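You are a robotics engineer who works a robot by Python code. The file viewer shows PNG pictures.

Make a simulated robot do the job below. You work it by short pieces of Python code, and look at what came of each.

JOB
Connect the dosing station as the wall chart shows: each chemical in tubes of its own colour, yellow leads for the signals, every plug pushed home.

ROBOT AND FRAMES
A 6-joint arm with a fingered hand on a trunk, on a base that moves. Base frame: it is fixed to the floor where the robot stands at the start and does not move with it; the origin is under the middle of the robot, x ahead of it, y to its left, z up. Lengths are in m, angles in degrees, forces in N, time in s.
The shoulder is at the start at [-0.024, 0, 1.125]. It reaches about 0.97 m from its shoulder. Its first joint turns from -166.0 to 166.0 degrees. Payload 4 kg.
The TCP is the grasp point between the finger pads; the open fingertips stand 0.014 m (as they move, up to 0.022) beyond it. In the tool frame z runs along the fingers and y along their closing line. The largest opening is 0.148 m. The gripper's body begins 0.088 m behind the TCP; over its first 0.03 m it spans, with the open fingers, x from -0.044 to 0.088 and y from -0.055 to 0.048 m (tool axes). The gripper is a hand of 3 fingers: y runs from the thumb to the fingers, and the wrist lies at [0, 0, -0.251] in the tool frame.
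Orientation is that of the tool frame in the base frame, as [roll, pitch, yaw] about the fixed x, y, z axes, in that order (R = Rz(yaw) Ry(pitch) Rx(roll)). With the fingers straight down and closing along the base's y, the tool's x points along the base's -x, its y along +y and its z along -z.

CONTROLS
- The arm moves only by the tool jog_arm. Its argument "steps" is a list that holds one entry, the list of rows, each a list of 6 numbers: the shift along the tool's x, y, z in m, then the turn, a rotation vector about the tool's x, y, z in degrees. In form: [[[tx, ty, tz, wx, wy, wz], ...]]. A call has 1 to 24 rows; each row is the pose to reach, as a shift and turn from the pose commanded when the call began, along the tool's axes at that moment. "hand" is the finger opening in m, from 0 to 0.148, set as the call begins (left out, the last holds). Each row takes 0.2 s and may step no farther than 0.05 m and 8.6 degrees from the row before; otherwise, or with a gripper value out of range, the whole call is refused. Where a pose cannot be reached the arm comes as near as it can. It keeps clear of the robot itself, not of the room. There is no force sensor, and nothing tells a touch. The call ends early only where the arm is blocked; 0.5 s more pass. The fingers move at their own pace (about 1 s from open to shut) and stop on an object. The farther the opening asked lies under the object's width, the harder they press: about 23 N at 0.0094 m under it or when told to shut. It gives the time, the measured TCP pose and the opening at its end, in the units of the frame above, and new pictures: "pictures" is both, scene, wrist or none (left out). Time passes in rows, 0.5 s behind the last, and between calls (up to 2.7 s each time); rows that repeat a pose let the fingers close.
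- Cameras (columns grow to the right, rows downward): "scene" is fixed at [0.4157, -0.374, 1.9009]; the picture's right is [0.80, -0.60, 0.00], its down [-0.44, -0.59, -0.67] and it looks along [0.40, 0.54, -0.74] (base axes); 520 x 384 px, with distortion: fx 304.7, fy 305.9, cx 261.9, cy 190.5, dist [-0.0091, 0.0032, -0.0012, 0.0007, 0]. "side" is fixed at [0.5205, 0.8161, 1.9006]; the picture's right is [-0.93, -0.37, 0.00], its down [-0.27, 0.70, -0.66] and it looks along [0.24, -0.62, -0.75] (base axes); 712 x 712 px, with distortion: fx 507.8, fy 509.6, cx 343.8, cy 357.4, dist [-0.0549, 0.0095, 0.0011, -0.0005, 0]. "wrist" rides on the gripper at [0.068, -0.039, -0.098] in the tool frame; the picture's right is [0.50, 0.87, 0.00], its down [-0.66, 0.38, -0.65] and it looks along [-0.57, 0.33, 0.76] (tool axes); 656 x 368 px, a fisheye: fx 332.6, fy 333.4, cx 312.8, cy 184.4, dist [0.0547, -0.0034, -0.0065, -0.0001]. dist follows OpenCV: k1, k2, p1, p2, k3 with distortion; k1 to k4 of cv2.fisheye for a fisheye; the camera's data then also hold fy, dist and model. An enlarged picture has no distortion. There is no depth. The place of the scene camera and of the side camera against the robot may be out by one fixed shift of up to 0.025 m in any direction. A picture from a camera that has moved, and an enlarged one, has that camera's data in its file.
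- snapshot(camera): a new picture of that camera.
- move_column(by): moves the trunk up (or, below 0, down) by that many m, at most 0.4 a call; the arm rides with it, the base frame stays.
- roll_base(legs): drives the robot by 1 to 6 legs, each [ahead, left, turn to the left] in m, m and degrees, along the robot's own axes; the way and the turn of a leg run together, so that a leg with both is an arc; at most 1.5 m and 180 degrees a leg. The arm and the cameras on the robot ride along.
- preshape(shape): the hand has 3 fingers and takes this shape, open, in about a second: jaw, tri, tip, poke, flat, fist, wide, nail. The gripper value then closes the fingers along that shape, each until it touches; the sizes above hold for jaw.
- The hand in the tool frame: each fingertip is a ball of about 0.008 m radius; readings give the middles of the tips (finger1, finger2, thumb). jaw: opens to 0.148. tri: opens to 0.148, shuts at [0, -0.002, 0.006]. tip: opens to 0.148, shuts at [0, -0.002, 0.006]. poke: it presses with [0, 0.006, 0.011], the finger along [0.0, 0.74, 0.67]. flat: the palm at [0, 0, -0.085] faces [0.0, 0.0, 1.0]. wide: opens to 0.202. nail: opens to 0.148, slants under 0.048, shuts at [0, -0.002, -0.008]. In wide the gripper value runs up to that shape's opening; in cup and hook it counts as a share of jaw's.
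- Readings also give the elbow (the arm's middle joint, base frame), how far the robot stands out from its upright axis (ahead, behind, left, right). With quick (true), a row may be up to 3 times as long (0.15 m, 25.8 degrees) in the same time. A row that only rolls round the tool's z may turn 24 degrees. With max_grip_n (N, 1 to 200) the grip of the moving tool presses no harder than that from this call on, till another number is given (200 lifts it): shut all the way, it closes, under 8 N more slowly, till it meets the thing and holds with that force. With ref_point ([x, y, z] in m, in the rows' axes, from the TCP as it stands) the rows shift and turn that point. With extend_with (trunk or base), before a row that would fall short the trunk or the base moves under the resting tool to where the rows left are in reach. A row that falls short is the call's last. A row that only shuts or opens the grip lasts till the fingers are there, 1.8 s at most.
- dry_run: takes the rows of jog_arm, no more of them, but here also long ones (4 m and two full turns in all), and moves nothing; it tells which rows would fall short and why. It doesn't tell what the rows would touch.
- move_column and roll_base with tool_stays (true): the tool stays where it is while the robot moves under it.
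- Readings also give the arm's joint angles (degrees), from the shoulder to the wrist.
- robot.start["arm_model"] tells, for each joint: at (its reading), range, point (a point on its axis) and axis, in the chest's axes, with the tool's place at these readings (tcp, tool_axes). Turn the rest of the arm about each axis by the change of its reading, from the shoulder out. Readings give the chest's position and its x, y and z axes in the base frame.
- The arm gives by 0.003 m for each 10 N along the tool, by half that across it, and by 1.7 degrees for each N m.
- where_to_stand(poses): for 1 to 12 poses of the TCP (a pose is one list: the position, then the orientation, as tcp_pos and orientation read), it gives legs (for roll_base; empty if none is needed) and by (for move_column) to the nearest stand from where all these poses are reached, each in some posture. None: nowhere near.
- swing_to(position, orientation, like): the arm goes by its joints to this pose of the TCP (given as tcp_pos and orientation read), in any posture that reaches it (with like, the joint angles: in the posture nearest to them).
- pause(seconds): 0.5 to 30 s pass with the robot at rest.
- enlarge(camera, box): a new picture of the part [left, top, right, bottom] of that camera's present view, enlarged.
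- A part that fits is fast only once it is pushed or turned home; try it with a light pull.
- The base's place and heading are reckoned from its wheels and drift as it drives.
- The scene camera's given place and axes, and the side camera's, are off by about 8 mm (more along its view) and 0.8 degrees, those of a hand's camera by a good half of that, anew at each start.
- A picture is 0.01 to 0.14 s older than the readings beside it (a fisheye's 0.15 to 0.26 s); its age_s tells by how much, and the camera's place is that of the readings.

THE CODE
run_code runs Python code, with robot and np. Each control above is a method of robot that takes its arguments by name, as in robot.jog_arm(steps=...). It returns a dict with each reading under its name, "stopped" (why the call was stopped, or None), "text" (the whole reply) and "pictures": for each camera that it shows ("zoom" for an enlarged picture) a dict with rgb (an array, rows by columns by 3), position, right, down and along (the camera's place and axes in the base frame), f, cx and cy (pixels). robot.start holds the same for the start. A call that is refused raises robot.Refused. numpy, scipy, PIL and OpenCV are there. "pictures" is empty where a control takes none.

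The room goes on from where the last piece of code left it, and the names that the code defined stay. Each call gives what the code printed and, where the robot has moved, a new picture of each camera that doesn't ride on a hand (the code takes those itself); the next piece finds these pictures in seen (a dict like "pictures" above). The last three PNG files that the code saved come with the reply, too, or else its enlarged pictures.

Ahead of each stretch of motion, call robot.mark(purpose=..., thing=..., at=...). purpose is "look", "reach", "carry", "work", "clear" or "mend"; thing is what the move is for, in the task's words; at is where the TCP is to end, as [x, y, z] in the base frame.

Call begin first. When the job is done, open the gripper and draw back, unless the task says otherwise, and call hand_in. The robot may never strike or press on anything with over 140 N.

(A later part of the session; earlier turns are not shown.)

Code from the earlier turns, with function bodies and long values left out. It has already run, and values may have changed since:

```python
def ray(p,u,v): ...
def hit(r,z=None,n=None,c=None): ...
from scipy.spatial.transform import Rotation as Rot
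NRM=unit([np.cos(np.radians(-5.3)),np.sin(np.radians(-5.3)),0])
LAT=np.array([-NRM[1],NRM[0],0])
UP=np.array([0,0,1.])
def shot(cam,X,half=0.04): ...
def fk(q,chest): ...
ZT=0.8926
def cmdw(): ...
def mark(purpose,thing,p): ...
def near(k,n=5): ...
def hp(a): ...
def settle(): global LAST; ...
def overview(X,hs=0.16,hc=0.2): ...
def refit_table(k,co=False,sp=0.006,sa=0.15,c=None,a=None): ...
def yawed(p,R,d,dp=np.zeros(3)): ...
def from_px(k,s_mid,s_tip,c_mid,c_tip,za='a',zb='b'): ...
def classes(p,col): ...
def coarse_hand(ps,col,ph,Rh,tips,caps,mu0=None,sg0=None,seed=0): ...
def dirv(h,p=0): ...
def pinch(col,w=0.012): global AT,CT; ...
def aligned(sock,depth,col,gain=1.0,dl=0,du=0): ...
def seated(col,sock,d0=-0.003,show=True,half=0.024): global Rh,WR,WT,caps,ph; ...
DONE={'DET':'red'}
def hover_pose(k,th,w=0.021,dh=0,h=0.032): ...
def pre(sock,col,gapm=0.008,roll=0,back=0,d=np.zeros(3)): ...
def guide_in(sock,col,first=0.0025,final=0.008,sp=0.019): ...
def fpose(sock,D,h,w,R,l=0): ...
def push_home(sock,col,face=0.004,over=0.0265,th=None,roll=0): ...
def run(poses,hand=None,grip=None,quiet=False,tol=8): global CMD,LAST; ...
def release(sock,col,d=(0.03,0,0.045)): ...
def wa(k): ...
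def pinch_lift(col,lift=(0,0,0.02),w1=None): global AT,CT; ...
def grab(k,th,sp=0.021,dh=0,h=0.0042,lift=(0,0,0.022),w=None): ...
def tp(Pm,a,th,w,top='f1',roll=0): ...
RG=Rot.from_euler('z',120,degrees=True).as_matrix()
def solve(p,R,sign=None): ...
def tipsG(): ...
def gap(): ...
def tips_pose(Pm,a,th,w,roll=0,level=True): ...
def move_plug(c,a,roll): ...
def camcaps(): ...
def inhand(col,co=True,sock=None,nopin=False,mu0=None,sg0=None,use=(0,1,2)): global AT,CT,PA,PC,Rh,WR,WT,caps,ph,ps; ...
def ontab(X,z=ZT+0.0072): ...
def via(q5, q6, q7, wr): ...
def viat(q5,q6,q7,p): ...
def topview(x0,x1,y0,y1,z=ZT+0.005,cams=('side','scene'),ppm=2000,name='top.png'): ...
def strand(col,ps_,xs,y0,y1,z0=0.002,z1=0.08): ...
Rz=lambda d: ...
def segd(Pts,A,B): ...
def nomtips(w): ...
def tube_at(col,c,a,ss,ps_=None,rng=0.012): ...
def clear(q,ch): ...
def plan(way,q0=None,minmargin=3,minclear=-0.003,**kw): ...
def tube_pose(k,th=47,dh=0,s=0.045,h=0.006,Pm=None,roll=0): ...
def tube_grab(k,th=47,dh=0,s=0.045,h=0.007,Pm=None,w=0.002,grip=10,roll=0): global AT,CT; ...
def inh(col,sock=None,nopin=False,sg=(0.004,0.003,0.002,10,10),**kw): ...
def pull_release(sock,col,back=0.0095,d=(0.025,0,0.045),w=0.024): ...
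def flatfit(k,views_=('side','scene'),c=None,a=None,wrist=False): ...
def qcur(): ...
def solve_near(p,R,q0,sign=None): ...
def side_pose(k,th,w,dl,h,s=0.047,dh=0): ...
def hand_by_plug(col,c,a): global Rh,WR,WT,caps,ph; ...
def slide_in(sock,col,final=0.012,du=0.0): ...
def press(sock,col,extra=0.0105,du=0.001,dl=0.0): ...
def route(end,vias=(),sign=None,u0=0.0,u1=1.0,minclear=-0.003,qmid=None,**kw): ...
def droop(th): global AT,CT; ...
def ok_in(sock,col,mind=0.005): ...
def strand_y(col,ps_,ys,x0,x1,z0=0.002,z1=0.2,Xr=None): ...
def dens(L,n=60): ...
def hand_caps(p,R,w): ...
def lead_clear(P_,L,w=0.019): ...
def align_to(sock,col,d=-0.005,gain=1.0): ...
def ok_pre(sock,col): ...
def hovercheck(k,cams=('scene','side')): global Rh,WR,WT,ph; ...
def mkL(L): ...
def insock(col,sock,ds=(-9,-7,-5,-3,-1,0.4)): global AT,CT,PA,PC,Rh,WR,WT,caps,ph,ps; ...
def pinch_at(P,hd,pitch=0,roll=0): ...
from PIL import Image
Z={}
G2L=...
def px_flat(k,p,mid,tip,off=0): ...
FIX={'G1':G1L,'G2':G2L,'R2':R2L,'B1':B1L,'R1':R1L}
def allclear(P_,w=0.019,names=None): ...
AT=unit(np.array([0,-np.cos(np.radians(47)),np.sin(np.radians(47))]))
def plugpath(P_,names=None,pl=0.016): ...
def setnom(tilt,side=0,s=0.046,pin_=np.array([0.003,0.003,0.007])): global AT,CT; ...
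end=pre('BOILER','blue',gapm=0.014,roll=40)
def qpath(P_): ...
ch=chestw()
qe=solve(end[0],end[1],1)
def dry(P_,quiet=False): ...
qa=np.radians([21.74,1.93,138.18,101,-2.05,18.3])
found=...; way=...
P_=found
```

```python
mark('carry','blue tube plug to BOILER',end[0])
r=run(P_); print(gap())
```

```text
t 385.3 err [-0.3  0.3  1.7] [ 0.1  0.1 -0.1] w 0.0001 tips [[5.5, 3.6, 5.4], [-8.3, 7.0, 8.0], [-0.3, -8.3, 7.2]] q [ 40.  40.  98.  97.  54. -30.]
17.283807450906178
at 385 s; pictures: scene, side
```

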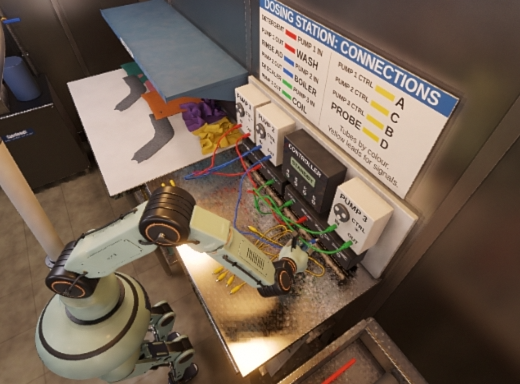

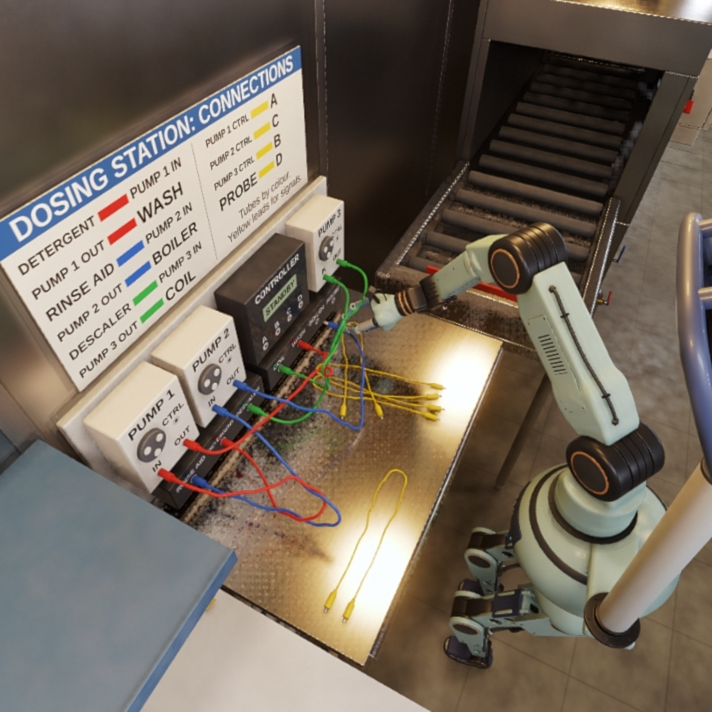

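```python
inh('blue',sock='BOILER')
overview(np.array([0.83,0.08,0.98]),hs=0.22,hc=0.24)
```

```text
t 385.3 w 0.0001 gap 17.3 tilt 52.5 side 3.6 | (along,left,up) R,L,top [[-43.7, -9.6, 0.9], [-45.9, 7.5, 0.8], [-40.2, 0.5, 10.6]] [(12, 1.0), (113, 0.69), (157, 0.83)] socks 2 [ 0.911  -0.0425  0.9577] heading -8.7 pitch -4.4
  tip (depth,left,up) [-16.61  -5.96  -1.17] face [-32.46  -5.02   0.05] yaw -3.4 pitch -4.4 hand-cmd [ 0.5 -1.4  1.8]
at 385 s; pictures: fit.png, v.png
```

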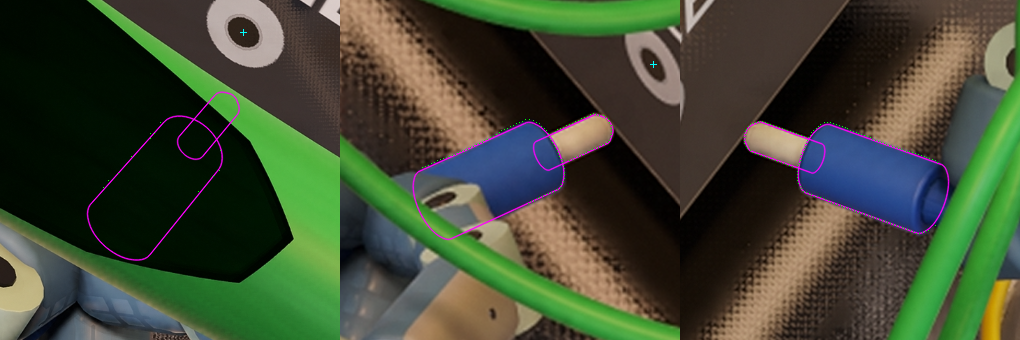

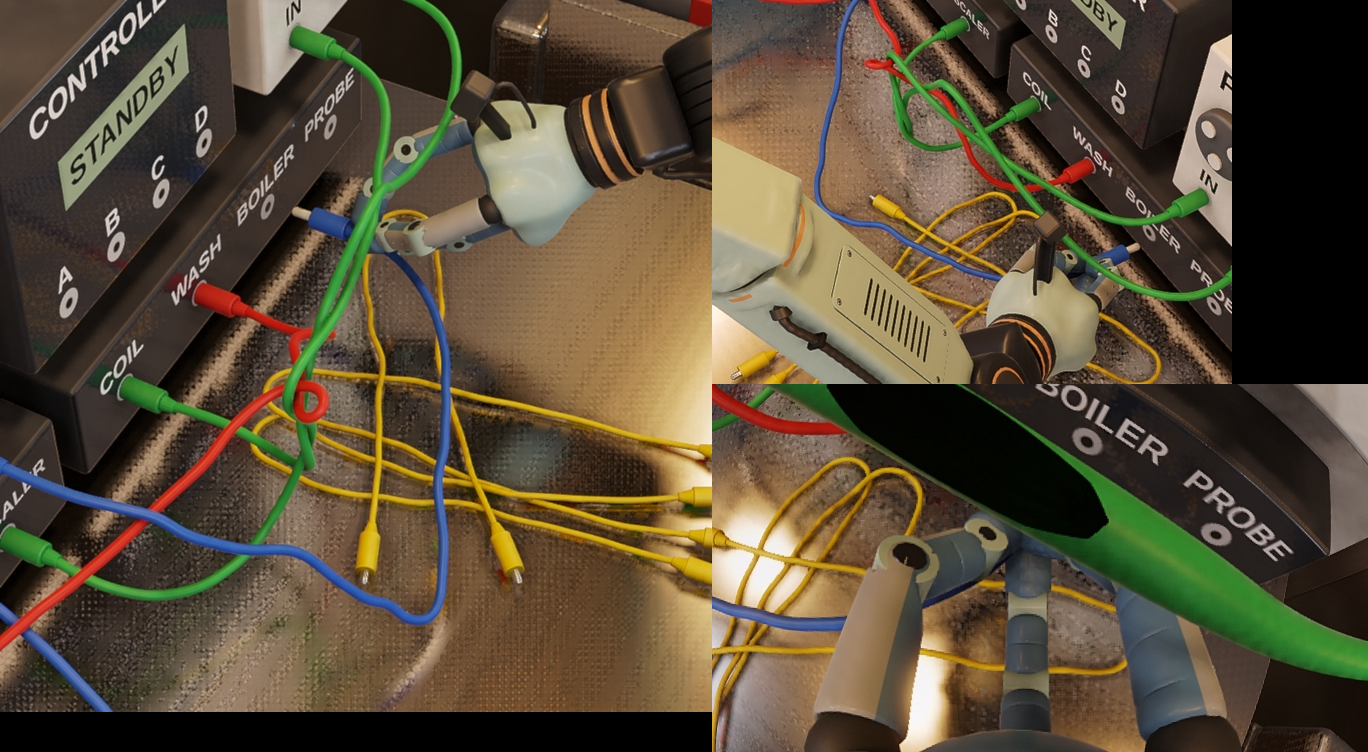

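```python
inh('blue',sock='BOILER',use=(1,2))
align_to('BOILER','blue')
```

```text
t 385.3 w 0.0001 gap 17.3 tilt 52.6 side 3.7 | (along,left,up) R,L,top [[-43.7, -9.7, 0.9], [-45.9, 7.5, 0.8], [-40.2, 0.4, 10.6]] [(113, 0.71), (157, 0.84)] socks 2 [ 0.911  -0.0425  0.9577] heading -8.7 pitch -4.4
  tip (depth,left,up) [-16.6   -5.97  -1.18] face [-32.45  -5.03   0.05] yaw -3.4 pitch -4.4 hand-cmd [ 0.5 -1.4  1.8]
[ 40.  43.  96.  98.  58. -34.] (np.float64(0.052235219726170845), 'table3')
t 386.5 err [-1.6 -0.6  2.2] [ 0.1 -0.3 -0.4] w 0.0001 tips [[5.5, 3.6, 5.4], [-8.3, 7.0, 8.0], [-0.3, -8.3, 7.2]] q [ 40.  44.  96.  99.  58. -35.]
at 386 s; pictures: scene, side, fit.png
```

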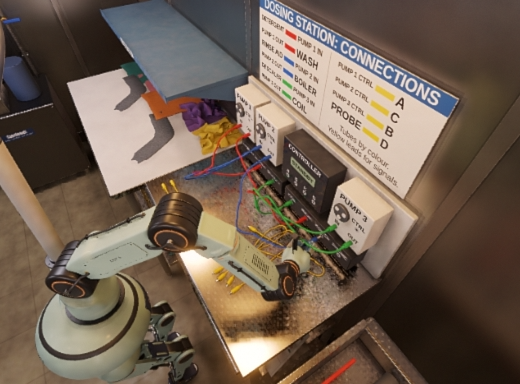

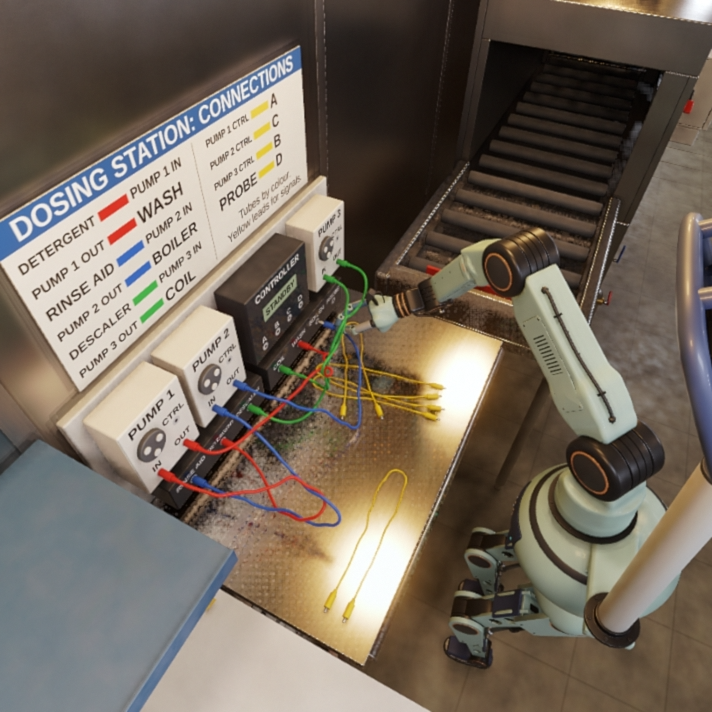

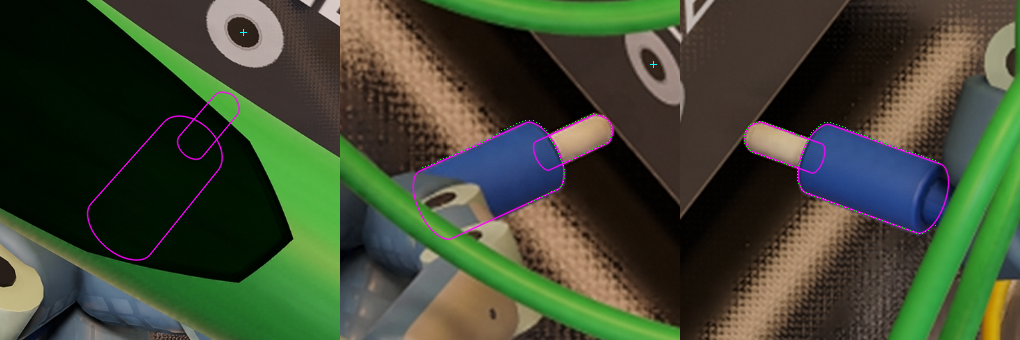

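```python
inh('blue',sock='BOILER',sg=(.002,.002,.002,5,5),use=(1,2)); print(ok_pre('BOILER','blue'))
```

```text
t 386.5 w 0.0001 gap 17.3 tilt 52.5 side 3.8 | (along,left,up) R,L,top [[-45.4, -9.2, 2.1], [-47.6, 7.9, 2.0], [-41.9, 0.9, 11.8]] [(125, 0.5), (169, 0.76)] socks 1 [ 0.9228 -0.0394  0.9575] heading -5.8 pitch 0.4
  tip (depth,left,up) [-4.99 -0.97 -0.05] face [-20.91  -0.83  -0.16] yaw -0.5 pitch 0.4 hand-cmd [-1.2 -2.3  2.4]
True
at 386 s; pictures: fit.png
```

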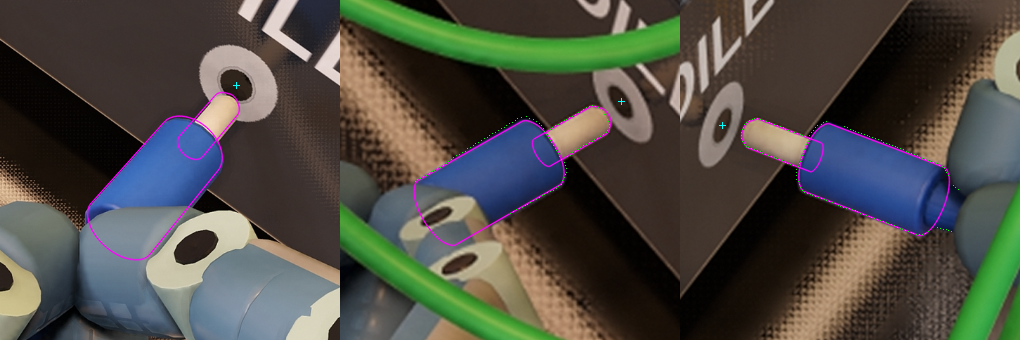

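```python
slide_in('BOILER','blue')
```

```text
t 387.9 err [-1.9 -1.1  2.9] [ 0.1 -0.7 -0.1] w 0.0001 tips [[5.5, 3.7, 4.4], [-8.3, 7.0, 8.0], [-0.3, -8.3, 7.2]] q [ 39.  45.  92.  98.  57. -32.]
at 388 s; pictures: scene, side
```

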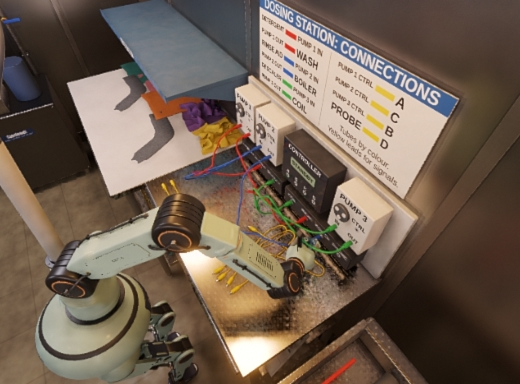

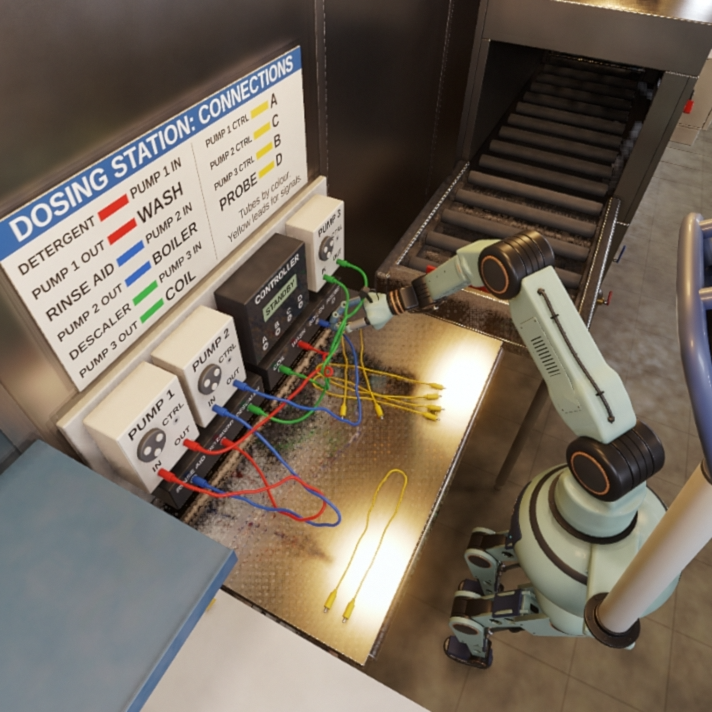

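```python
insock('blue','BOILER'); print(ok_in('BOILER','blue'))
```

```text
BOILER face [-6.47 -0.15  0.62] yaw -1.2 pitch -0.6 [(79, 0.65), (116, 0.77)] pinch behind face 44.7 gap 17.3 hand-cmd [-2.  -2.   3.1]
True
at 388 s; pictures: fit.png
```

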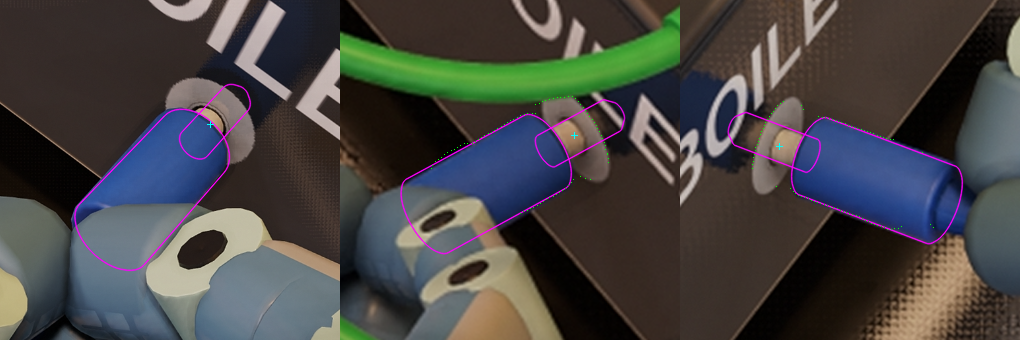

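```python
press('BOILER','blue',du=0.0,dl=-0.0003)
```

```text
t 389.2 err [-8.  -2.3  2.6] [ 0.2 -0.2  0.2] w 0.0001 tips [[3.6, 2.6, 4.8], [-9.4, 5.4, 7.6], [-0.4, -8.8, 6.9]] q [ 39.  46.  89.  96.  57. -30.]
at 389 s; pictures: scene, side
```

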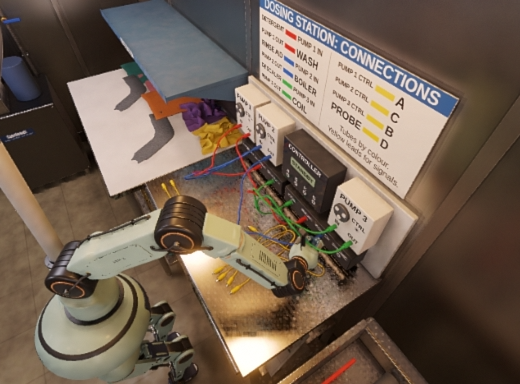

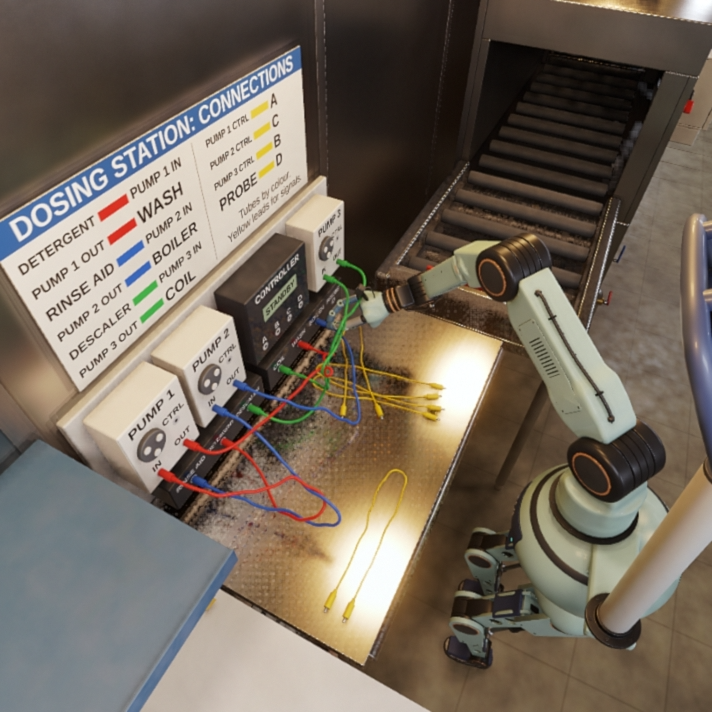

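```python
insock('blue','BOILER')
```

```text
BOILER face [ 0.24 -0.13  0.21] yaw -1.3 pitch -0.7 [(77, 0.73), (109, 0.82)] pinch behind face 41.3 gap 16.8 hand-cmd [-7.8 -2.5  2.4]
at 389 s; pictures: fit.png
```

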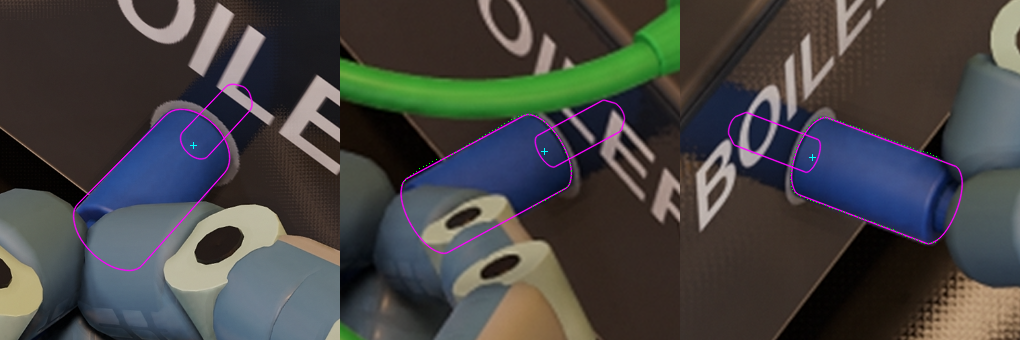

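```python
p,R=cmdw()
d=(0.05,-0.025,0.024)
pp=[(p-NRM*0.009+f*(-NRM*d[0]+LAT*d[1]+UP*d[2]),R) for f in (0,0.25,0.5,0.75,1)]
allclear(pp,0.022,['G1','G2'])
pull_release('BOILER','blue',back=0.0095,d=d,w=0.022)
```

```text
G1: 17/12 31/12 39/2 41/2 44/1
G2: -1/11 6/9 12/9 16/2 14/2
t 390.0 err [-1.5 -1.1  3.9] [ 0.1 -0.4 -0. ] w 0.0001 tips [[3.6, 2.6, 4.8], [-9.4, 5.4, 7.6], [0.0, -8.4, 7.4]] q [ 39.  46.  90.  97.  57. -31.]
t 392.1 err [-2.  -0.3  2.7] [ 0.1 -0.7 -0.2] w 0.0218 tips [[15.8, 10.3, 6.2], [-17.0, 10.0, 6.2], [-0.3, -19.1, 5.6]] q [ 44.  41.  97.  94.  61. -33.]
at 392 s; pictures: scene, side
```

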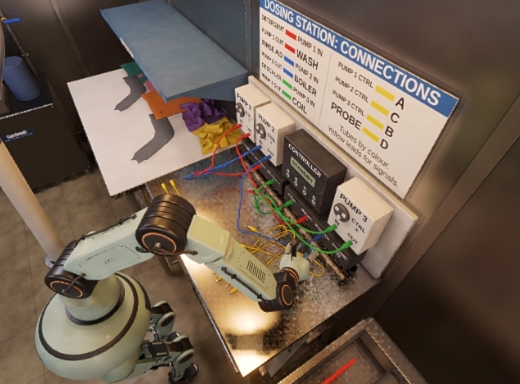

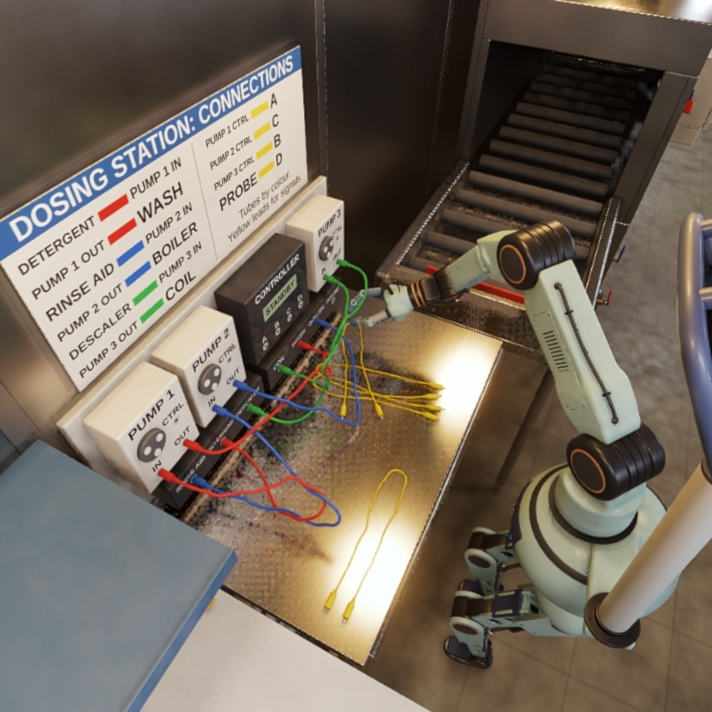

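```python
seated('blue','BOILER',0); DONE['BOILER']='B2b'
overview(np.array([0.76,0.06,0.95]),hs=0.24,hc=0.26)
```

```text
BOILER face [0.3  0.03 0.2 ] yaw 0.3 pitch 0.2 [(115, 0.53), (133, 0.74)]
at 392 s; pictures: seat.png, v.png
```

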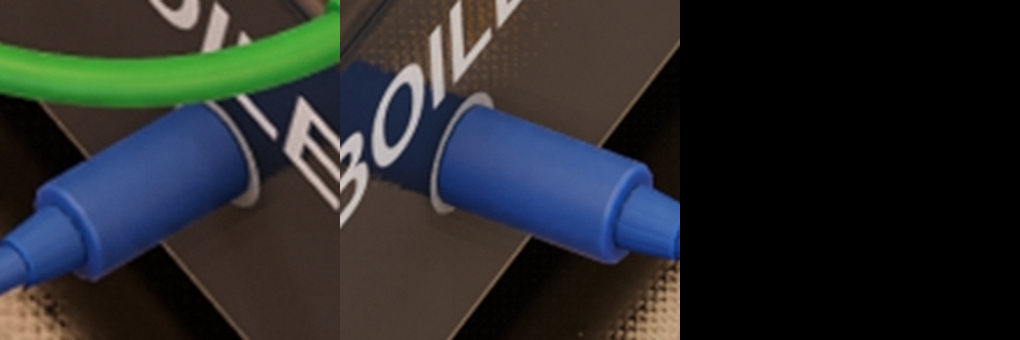

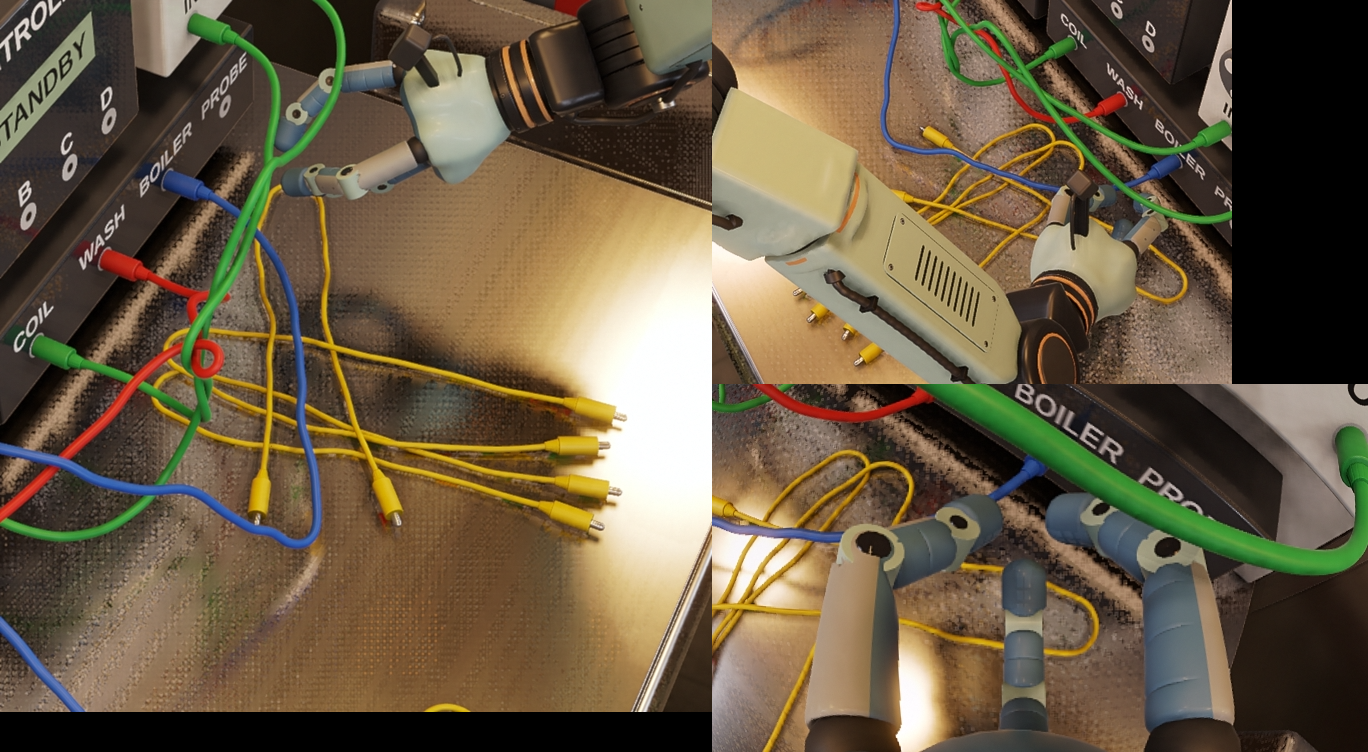

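```python
pa=shot('side',np.array([0.80,0.07,0.895]),0.075); pb=shot('side',np.array([0.72,0.08,0.895]),0.05); pc=shot('scene',np.array([0.83,0.07,0.895]),0.09)
im=Image.new('RGB',(712*2,712)); im.paste(Image.fromarray(pa['rgb']),(0,0)); im.paste(Image.fromarray(pb['rgb']),(712,0)); im.save('a.png')
Image.fromarray(pc['rgb']).resize((1040,768),Image.LANCZOS).save('b.png')
```

```text
at 392 s; pictures: a.png, b.png
```

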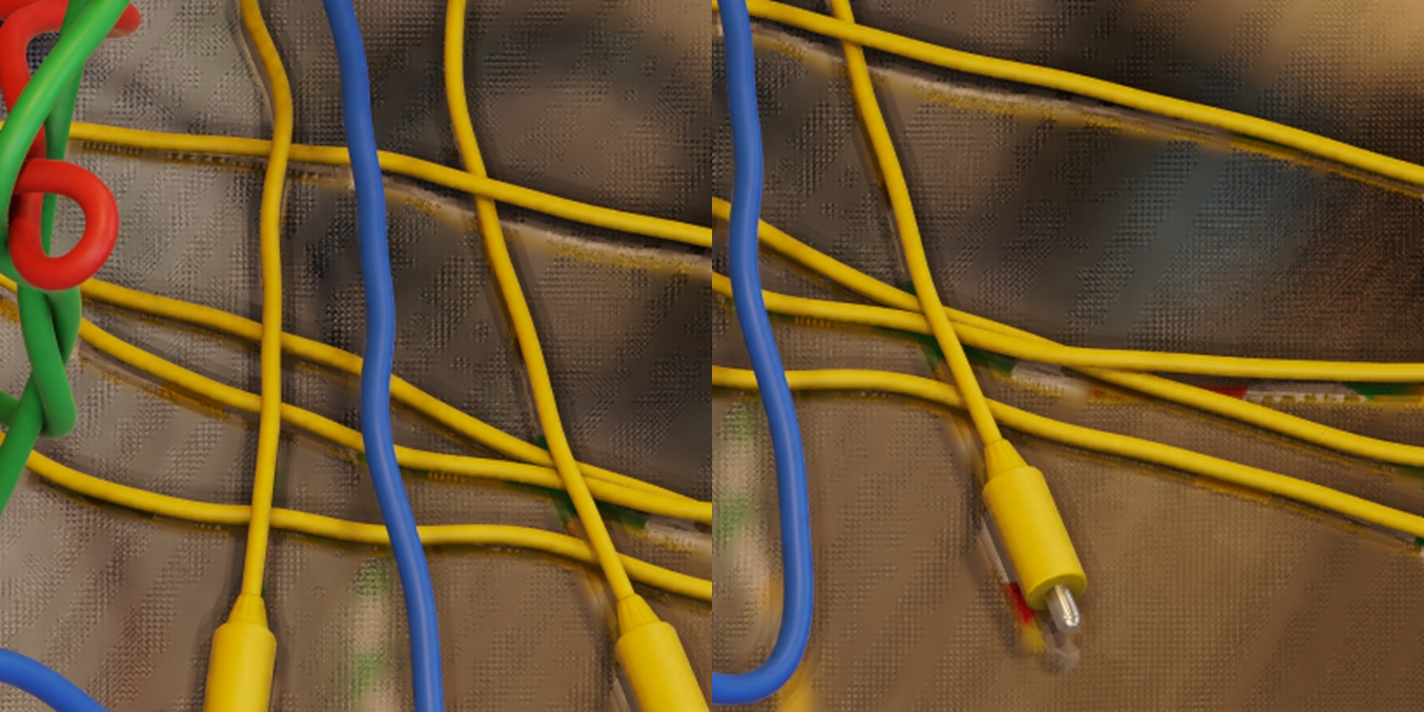

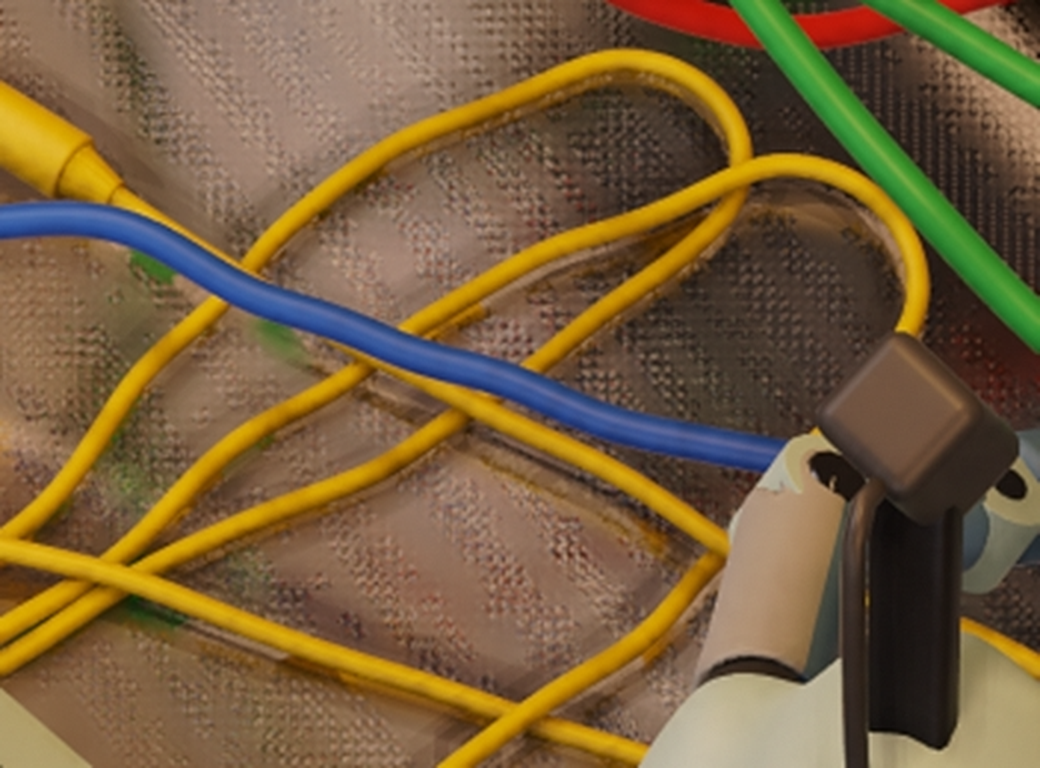

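```python
overview(np.array([0.78,0.13,0.97]),hs=0.17,hc=0.19)
strand_y('blue',[Z['a'],Z['b']],np.arange(-0.02,0.30,0.02),0.68,0.90,0.002,0.19)
```

```text
-0.02 []
0.0 []
0.02 [(0.8239, 54.0)]
0.04 [(0.8116, 53.0)]
0.06 [(0.8014, 50.0)]
0.08 [(0.7916, 48.0)]
0.1 [(0.7828, 46.0)]
0.12 [(0.7752, 42.0)]
0.14 [(0.7595, 32.0)]
0.16 [(0.7491, 25.0)]
0.18 [(0.7449, 14.0), (0.7549, 176.0)]
0.2 [(0.7472, 30.0)]
0.22 [(0.7675, 61.0)]
0.24 [(0.7962, 109.0)]
0.26 [(0.8113, 130.0)]
0.28 []
at 392 s; pictures: v.png
```

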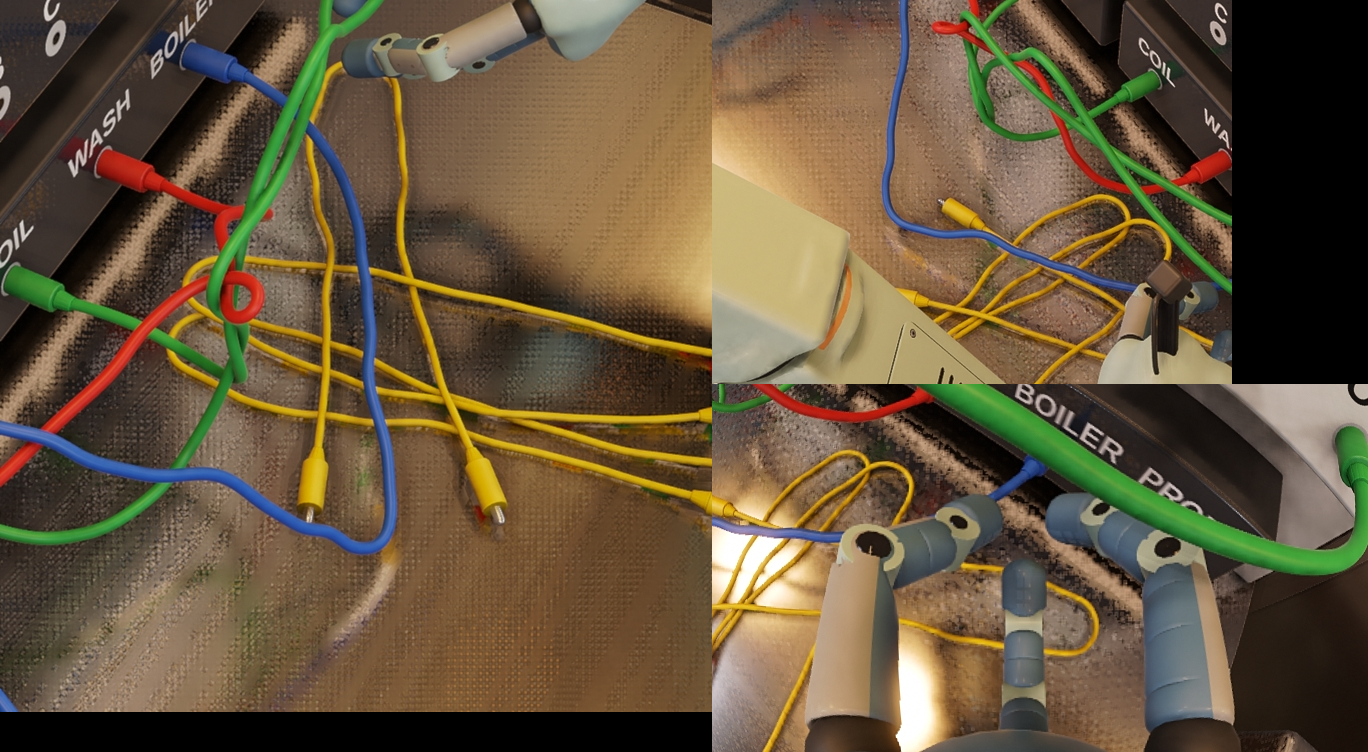

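```python
FIX['B2']=dens(np.array([(0.938,0.296,1.0726),(0.86,0.29,1.06),(0.811,0.26,1.023),(0.796,0.24,1.0),(0.768,0.22,0.954),(0.747,0.2,0.923),(0.745,0.18,0.907),(0.749,0.16,0.918),(0.76,0.14,0.925),(0.775,0.12,0.935),(0.783,0.10,0.939),(0.80,0.06,0.943),(0.824,0.02,0.947),(0.86,-0.015,0.953),(0.908,-0.037,0.9575)]),120)
setnom(47)
for th in (46,38):
  for dh in (-25,-19,-10,0):
    g=tube_pose('Y2a',th,dh,s=0.042,h=0.007)
    qs=[]
    for sg in (1,-1):
        try: qs.append(np.degrees(solve(g[0],g[1],sg)).round(0))
        except Exception as e: qs.append(None)
    print(th,dh,qs); allclear([g],0.019,['G1','G2','R2','B2'])
s=robot.snapshot(camera='side')['pictures']['side']
s=shot('side',np.array([0.7,-0.15,0.89]),0.26); Image.fromarray(s['rgb']).save('a.png')
```

```text
46 -25 [array([ 27.,  46.,  87.,  51.,  69., -79.]), array([  27.,   46.,   87., -129.,  -69.,  101.])]
G1: 25/10
G2: 3/10
R2: 37/9
B2: -4/9
46 -19 [array([ 27.,  48.,  82.,  47.,  74., -79.]), array([  27.,   48.,   82., -133.,  -74.,  101.])]
G1: 12/10
G2: -13/10
R2: 29/9
B2: -7/9
46 -10 [array([ 25.,  51.,  74.,  42.,  80., -81.]), array([  25.,   51.,   74., -138.,  -80.,   99.])]
G1: -9/10
G2: -38/10
R2: 17/9
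B2: -10/9
46 0 [array([ 24.,  55.,  66.,  37.,  87., -83.]), array([  24.,   55.,   66., -143.,  -87.,   97.])]
G1: -37/10
G2: -40/10
R2: 2/9
B2: -9/9
38 -25 [array([ 25.,  42.,  89.,  46.,  63., -74.]), array([  25.,   42.,   89., -134.,  -63.,  106.])]
G1: 12/10
G2: -2/10
R2: 34/9
B2: 4/9
38 -19 [array([ 24.,  44.,  85.,  42.,  67., -75.]), array([  24.,   44.,   85., -138.,  -67.,  105.])]
G1: 2/10
G2: -15/10
R2: 27/9
B2: 3/9
38 -10 [array([ 23.,  47.,  79.,  37.,  73., -78.]), array([  23.,   47.,   79., -143.,  -73.,  102.])]
G1: -16/10
G2: -35/10
R2: 17/9
B2: 2/9
38 0 [array([ 22.,  50.,  72.,  33.,  79., -82.]), array([  22.,   50.,   72., -147.,  -79.,   98.])]
G1: -37/10
G2: -50/10
R2: 5/9
B2: 2/8
at 392 s; pictures: a.png
```

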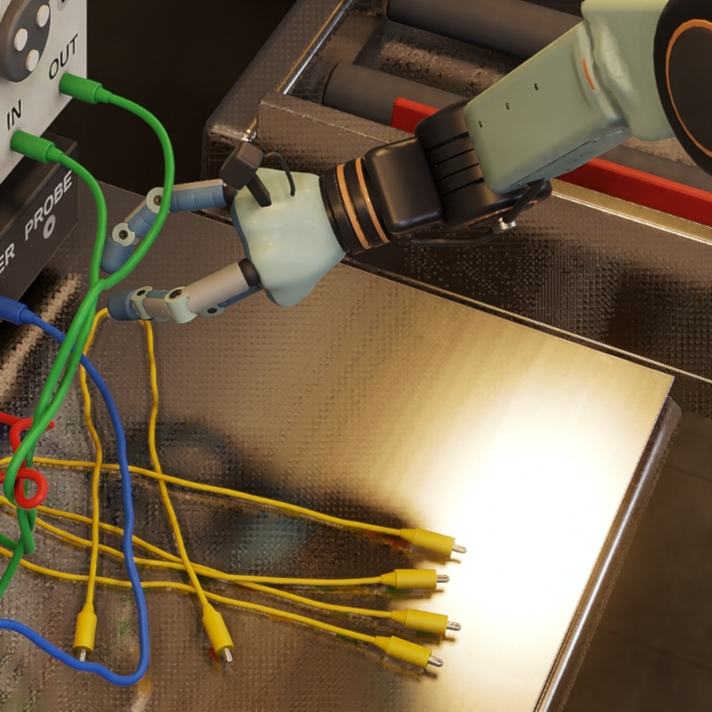

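```python
print(hit(ray(s,670,375),z=ZT),hit(ray(s,345,262),z=ZT))
def percap(P,L,w=0.019):
    out=[]
    for i,(a,b,r) in enumerate(hand_caps(P[0],P[1],w)):
        d=b-a; t=np.clip((L-a)@d/(d@d),0,1); out.append('%d:%d'%(i,(np.linalg.norm(L-(a+t[:,None]*d),axis=1).min()-r-0.003)*1000))
    print(' '.join(out))
refit_table('Y2a')
for dh in (-25,-20):
  for h in (0.007,0.03,0.06):
    g=tube_pose('Y2a',45,dh,s=0.042,h=h); print(dh,h,'B2',end=' '); percap(g,FIX['B2']); print('        G2',end=' '); percap(g,G2L)
```

```text
[ 0.481  -0.2183  0.8926] [ 0.7365 -0.2452  0.8926]
Y2a [0.7854 0.1745 0.8988] heading 105.0 pitch -3.6 [(119, 0.86), (122, 0.72)]
-25 0.007 B2 0:24 1:24 2:30 3:40 4:28 5:-1 6:14 7:13 8:21 9:-3 10:24 11:70 12:86
        G2 0:38 1:30 2:29 3:69 4:69 5:75 6:87 7:96 8:110 9:19 10:2 11:82 12:106
-25 0.03 B2 0:24 1:33 2:49 3:26 4:21 5:12 6:-6 7:-4 8:19 9:18 10:45 11:90 12:104
        G2 0:25 1:24 2:26 3:54 4:55 5:68 6:71 7:83 8:98 9:4 10:0 11:71 12:102
-25 0.06 B2 0:38 1:54 2:76 3:25 4:28 5:30 6:4 7:7 8:32 9:47 10:73 11:118 12:130
        G2 0:19 1:19 2:23 3:37 4:44 5:41 6:55 7:71 8:79 9:-5 10:-3 11:66 12:102
-20 0.007 B2 0:23 1:23 2:29 3:40 4:32 5:4 6:15 7:15 8:18 9:-5 10:20 11:67 12:85
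        G2 0:39 1:30 2:30 3:67 4:67 5:70 6:87 7:96 8:110 9:13 10:-10 11:76 12:104
-20 0.03 B2 0:23 1:33 2:49 3:27 4:26 5:17 6:-5 7:-3 8:17 9:16 10:42 11:88 12:103
        G2 0:26 1:25 2:27 3:53 4:53 5:63 6:71 7:83 8:94 9:-3 10:-12 11:65 12:99
-20 0.06 B2 0:38 1:53 2:76 3:26 4:31 5:34 6:3 7:7 8:30 9:46 10:71 11:116 12:129
        G2 0:21 1:21 2:23 3:36 4:41 5:39 6:56 7:71 8:74 9:-14 10:-13 11:59 12:99
at 392 s; pictures: 2388_zoom.png, 2389_zoom.png
```

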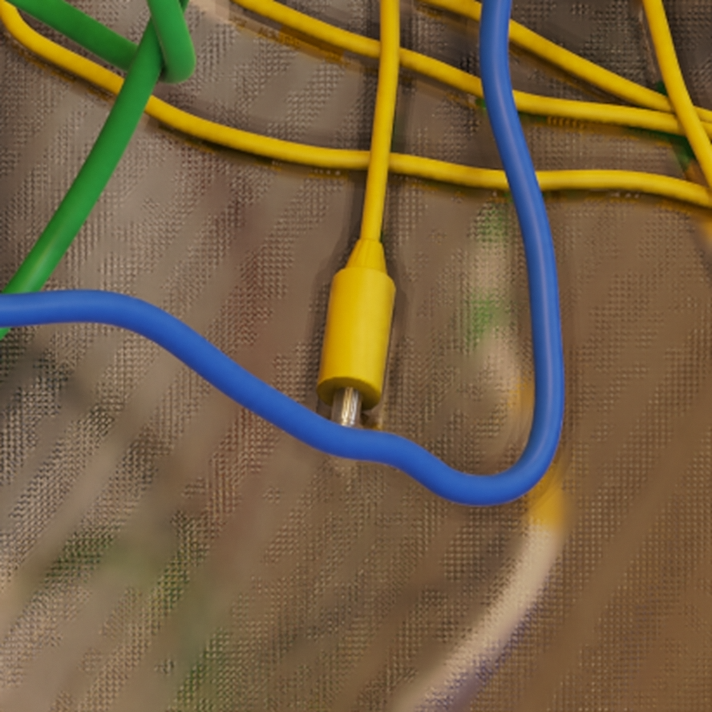

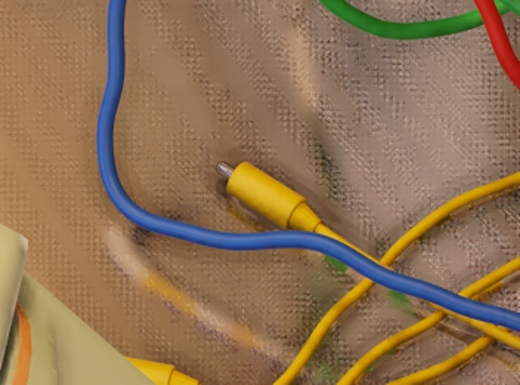

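```python
setnom(47)
hov=tube_pose('Y2a',45,-21,s=0.041,h=0.062)
P_=route(hov,[np.array([0.785,-0.06,0.99]),np.array([0.745,0.02,0.995]),np.array([0.762,0.105,0.985])],sign=1,u0=0.08,u1=0.9,vp=0.035,vr=7.5)
allclear(P_,0.019,['G1','G2','R2','B2']); dry(P_)
```

```text
rows 17 min clear 0.075 table0 at 16 margin 40 min|q6| 60 end q [ 27.  41.  84.  46.  75. -75.]
(0.825 -0.061 0.987 h-7 p5 r41) (0.776 -0.056 0.991 h1 p5 r34) (0.755 -0.022 0.994 h15 p5 r27) (0.746 0.012 0.995 h29 p5 r21) (0.746 0.039 0.994 h43 p4 r14) (0.751 0.068 0.992 h57 p2 r9) (0.759 0.098 0.987 h71 p0 r4) (0.777 0.122 0.975 h82 p-2 r1) (0.796 0.135 0.962 h84 p-2 r0) (0.796 0.135 0.962 h84 p-2 r0)
G1: 53/1 67/1 74/1 75/1 75/1 74/1 73/1 70/1 66/1 62/2 57/2 53/2 50/2 34/9 16/9 3/9 -4/9
G2: 19/2 33/2 40/1 46/1 50/1 52/2 54/2 55/2 55/2 55/2 56/2 46/9 34/9 21/9 7/9 -6/9 -13/9
R2: 106/6 121/6 130/6 130/6 123/0 116/0 110/0 105/0 100/0 96/0 88/1 79/1 71/1 59/4 41/5 26/5 18/5
B2: 42/6 61/6 72/6 74/6 73/0 70/0 64/3 58/3 50/3 42/3 35/3 28/3 21/4 17/3 16/3 8/6 5/6
every row is in reach
at 392 s; pictures: scene, side
```

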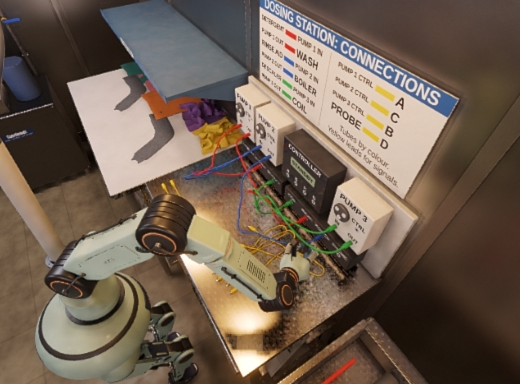

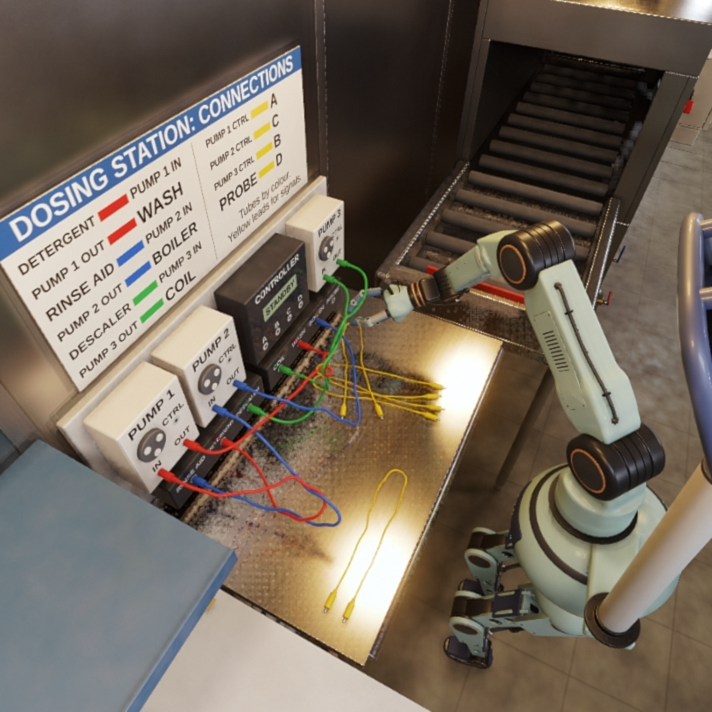

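```python
mark('reach','yellow lead plug',tube_pose('Y2a',46,-21,s=0.041,h=0.007)[0])
r=run(P_,hand=0.017)
```

```text
t 396.0 err [-0.   1.1  0.8] [ 0.2 -0.1 -0.1] w 0.0161 tips [[14.2, 8.5, 5.7], [-14.2, 8.1, 6.1], [0.3, -17.3, 6.1]] q [ 27.  41.  84.  47.  75. -75.]
at 396 s; pictures: scene, side
```

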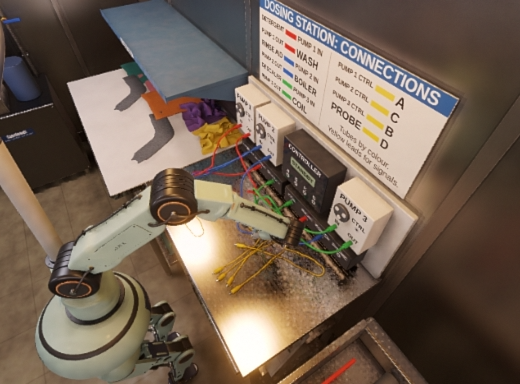

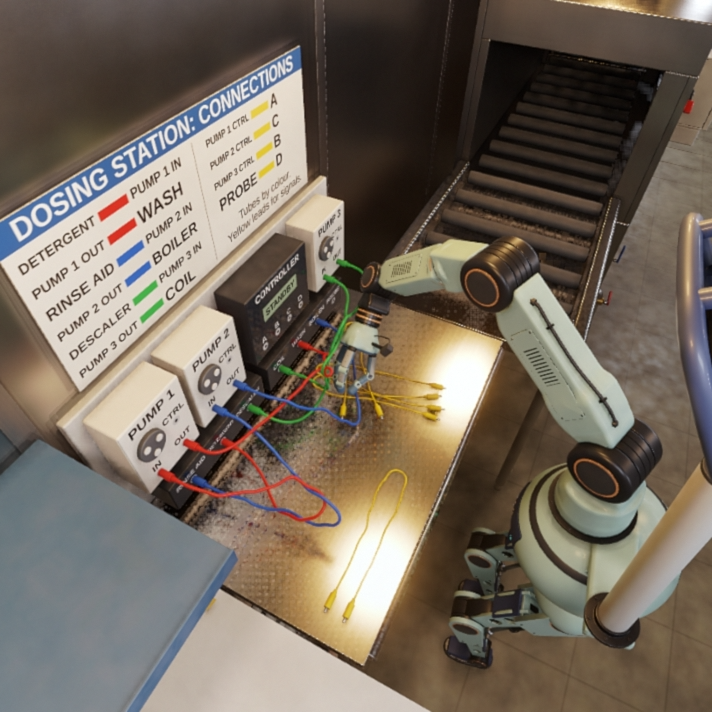

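```python
hovercheck('Y2a')
overview(np.array([0.79,0.11,0.96]),hs=0.12,hc=0.14)
```

```text
socks 1 true-cmd [ 0.3 -0.1 -0. ]
f1 over table 77.5 along -31.3 lat -6.0 up 69.5 dist 69.8
f2 over table 59.6 along -51.2 lat -12.7 up 50.4 dist 52.0
th over table 59.5 along -40.7 lat 14.6 up 50.9 dist 53.0
at 396 s; pictures: fit.png, v.png
```

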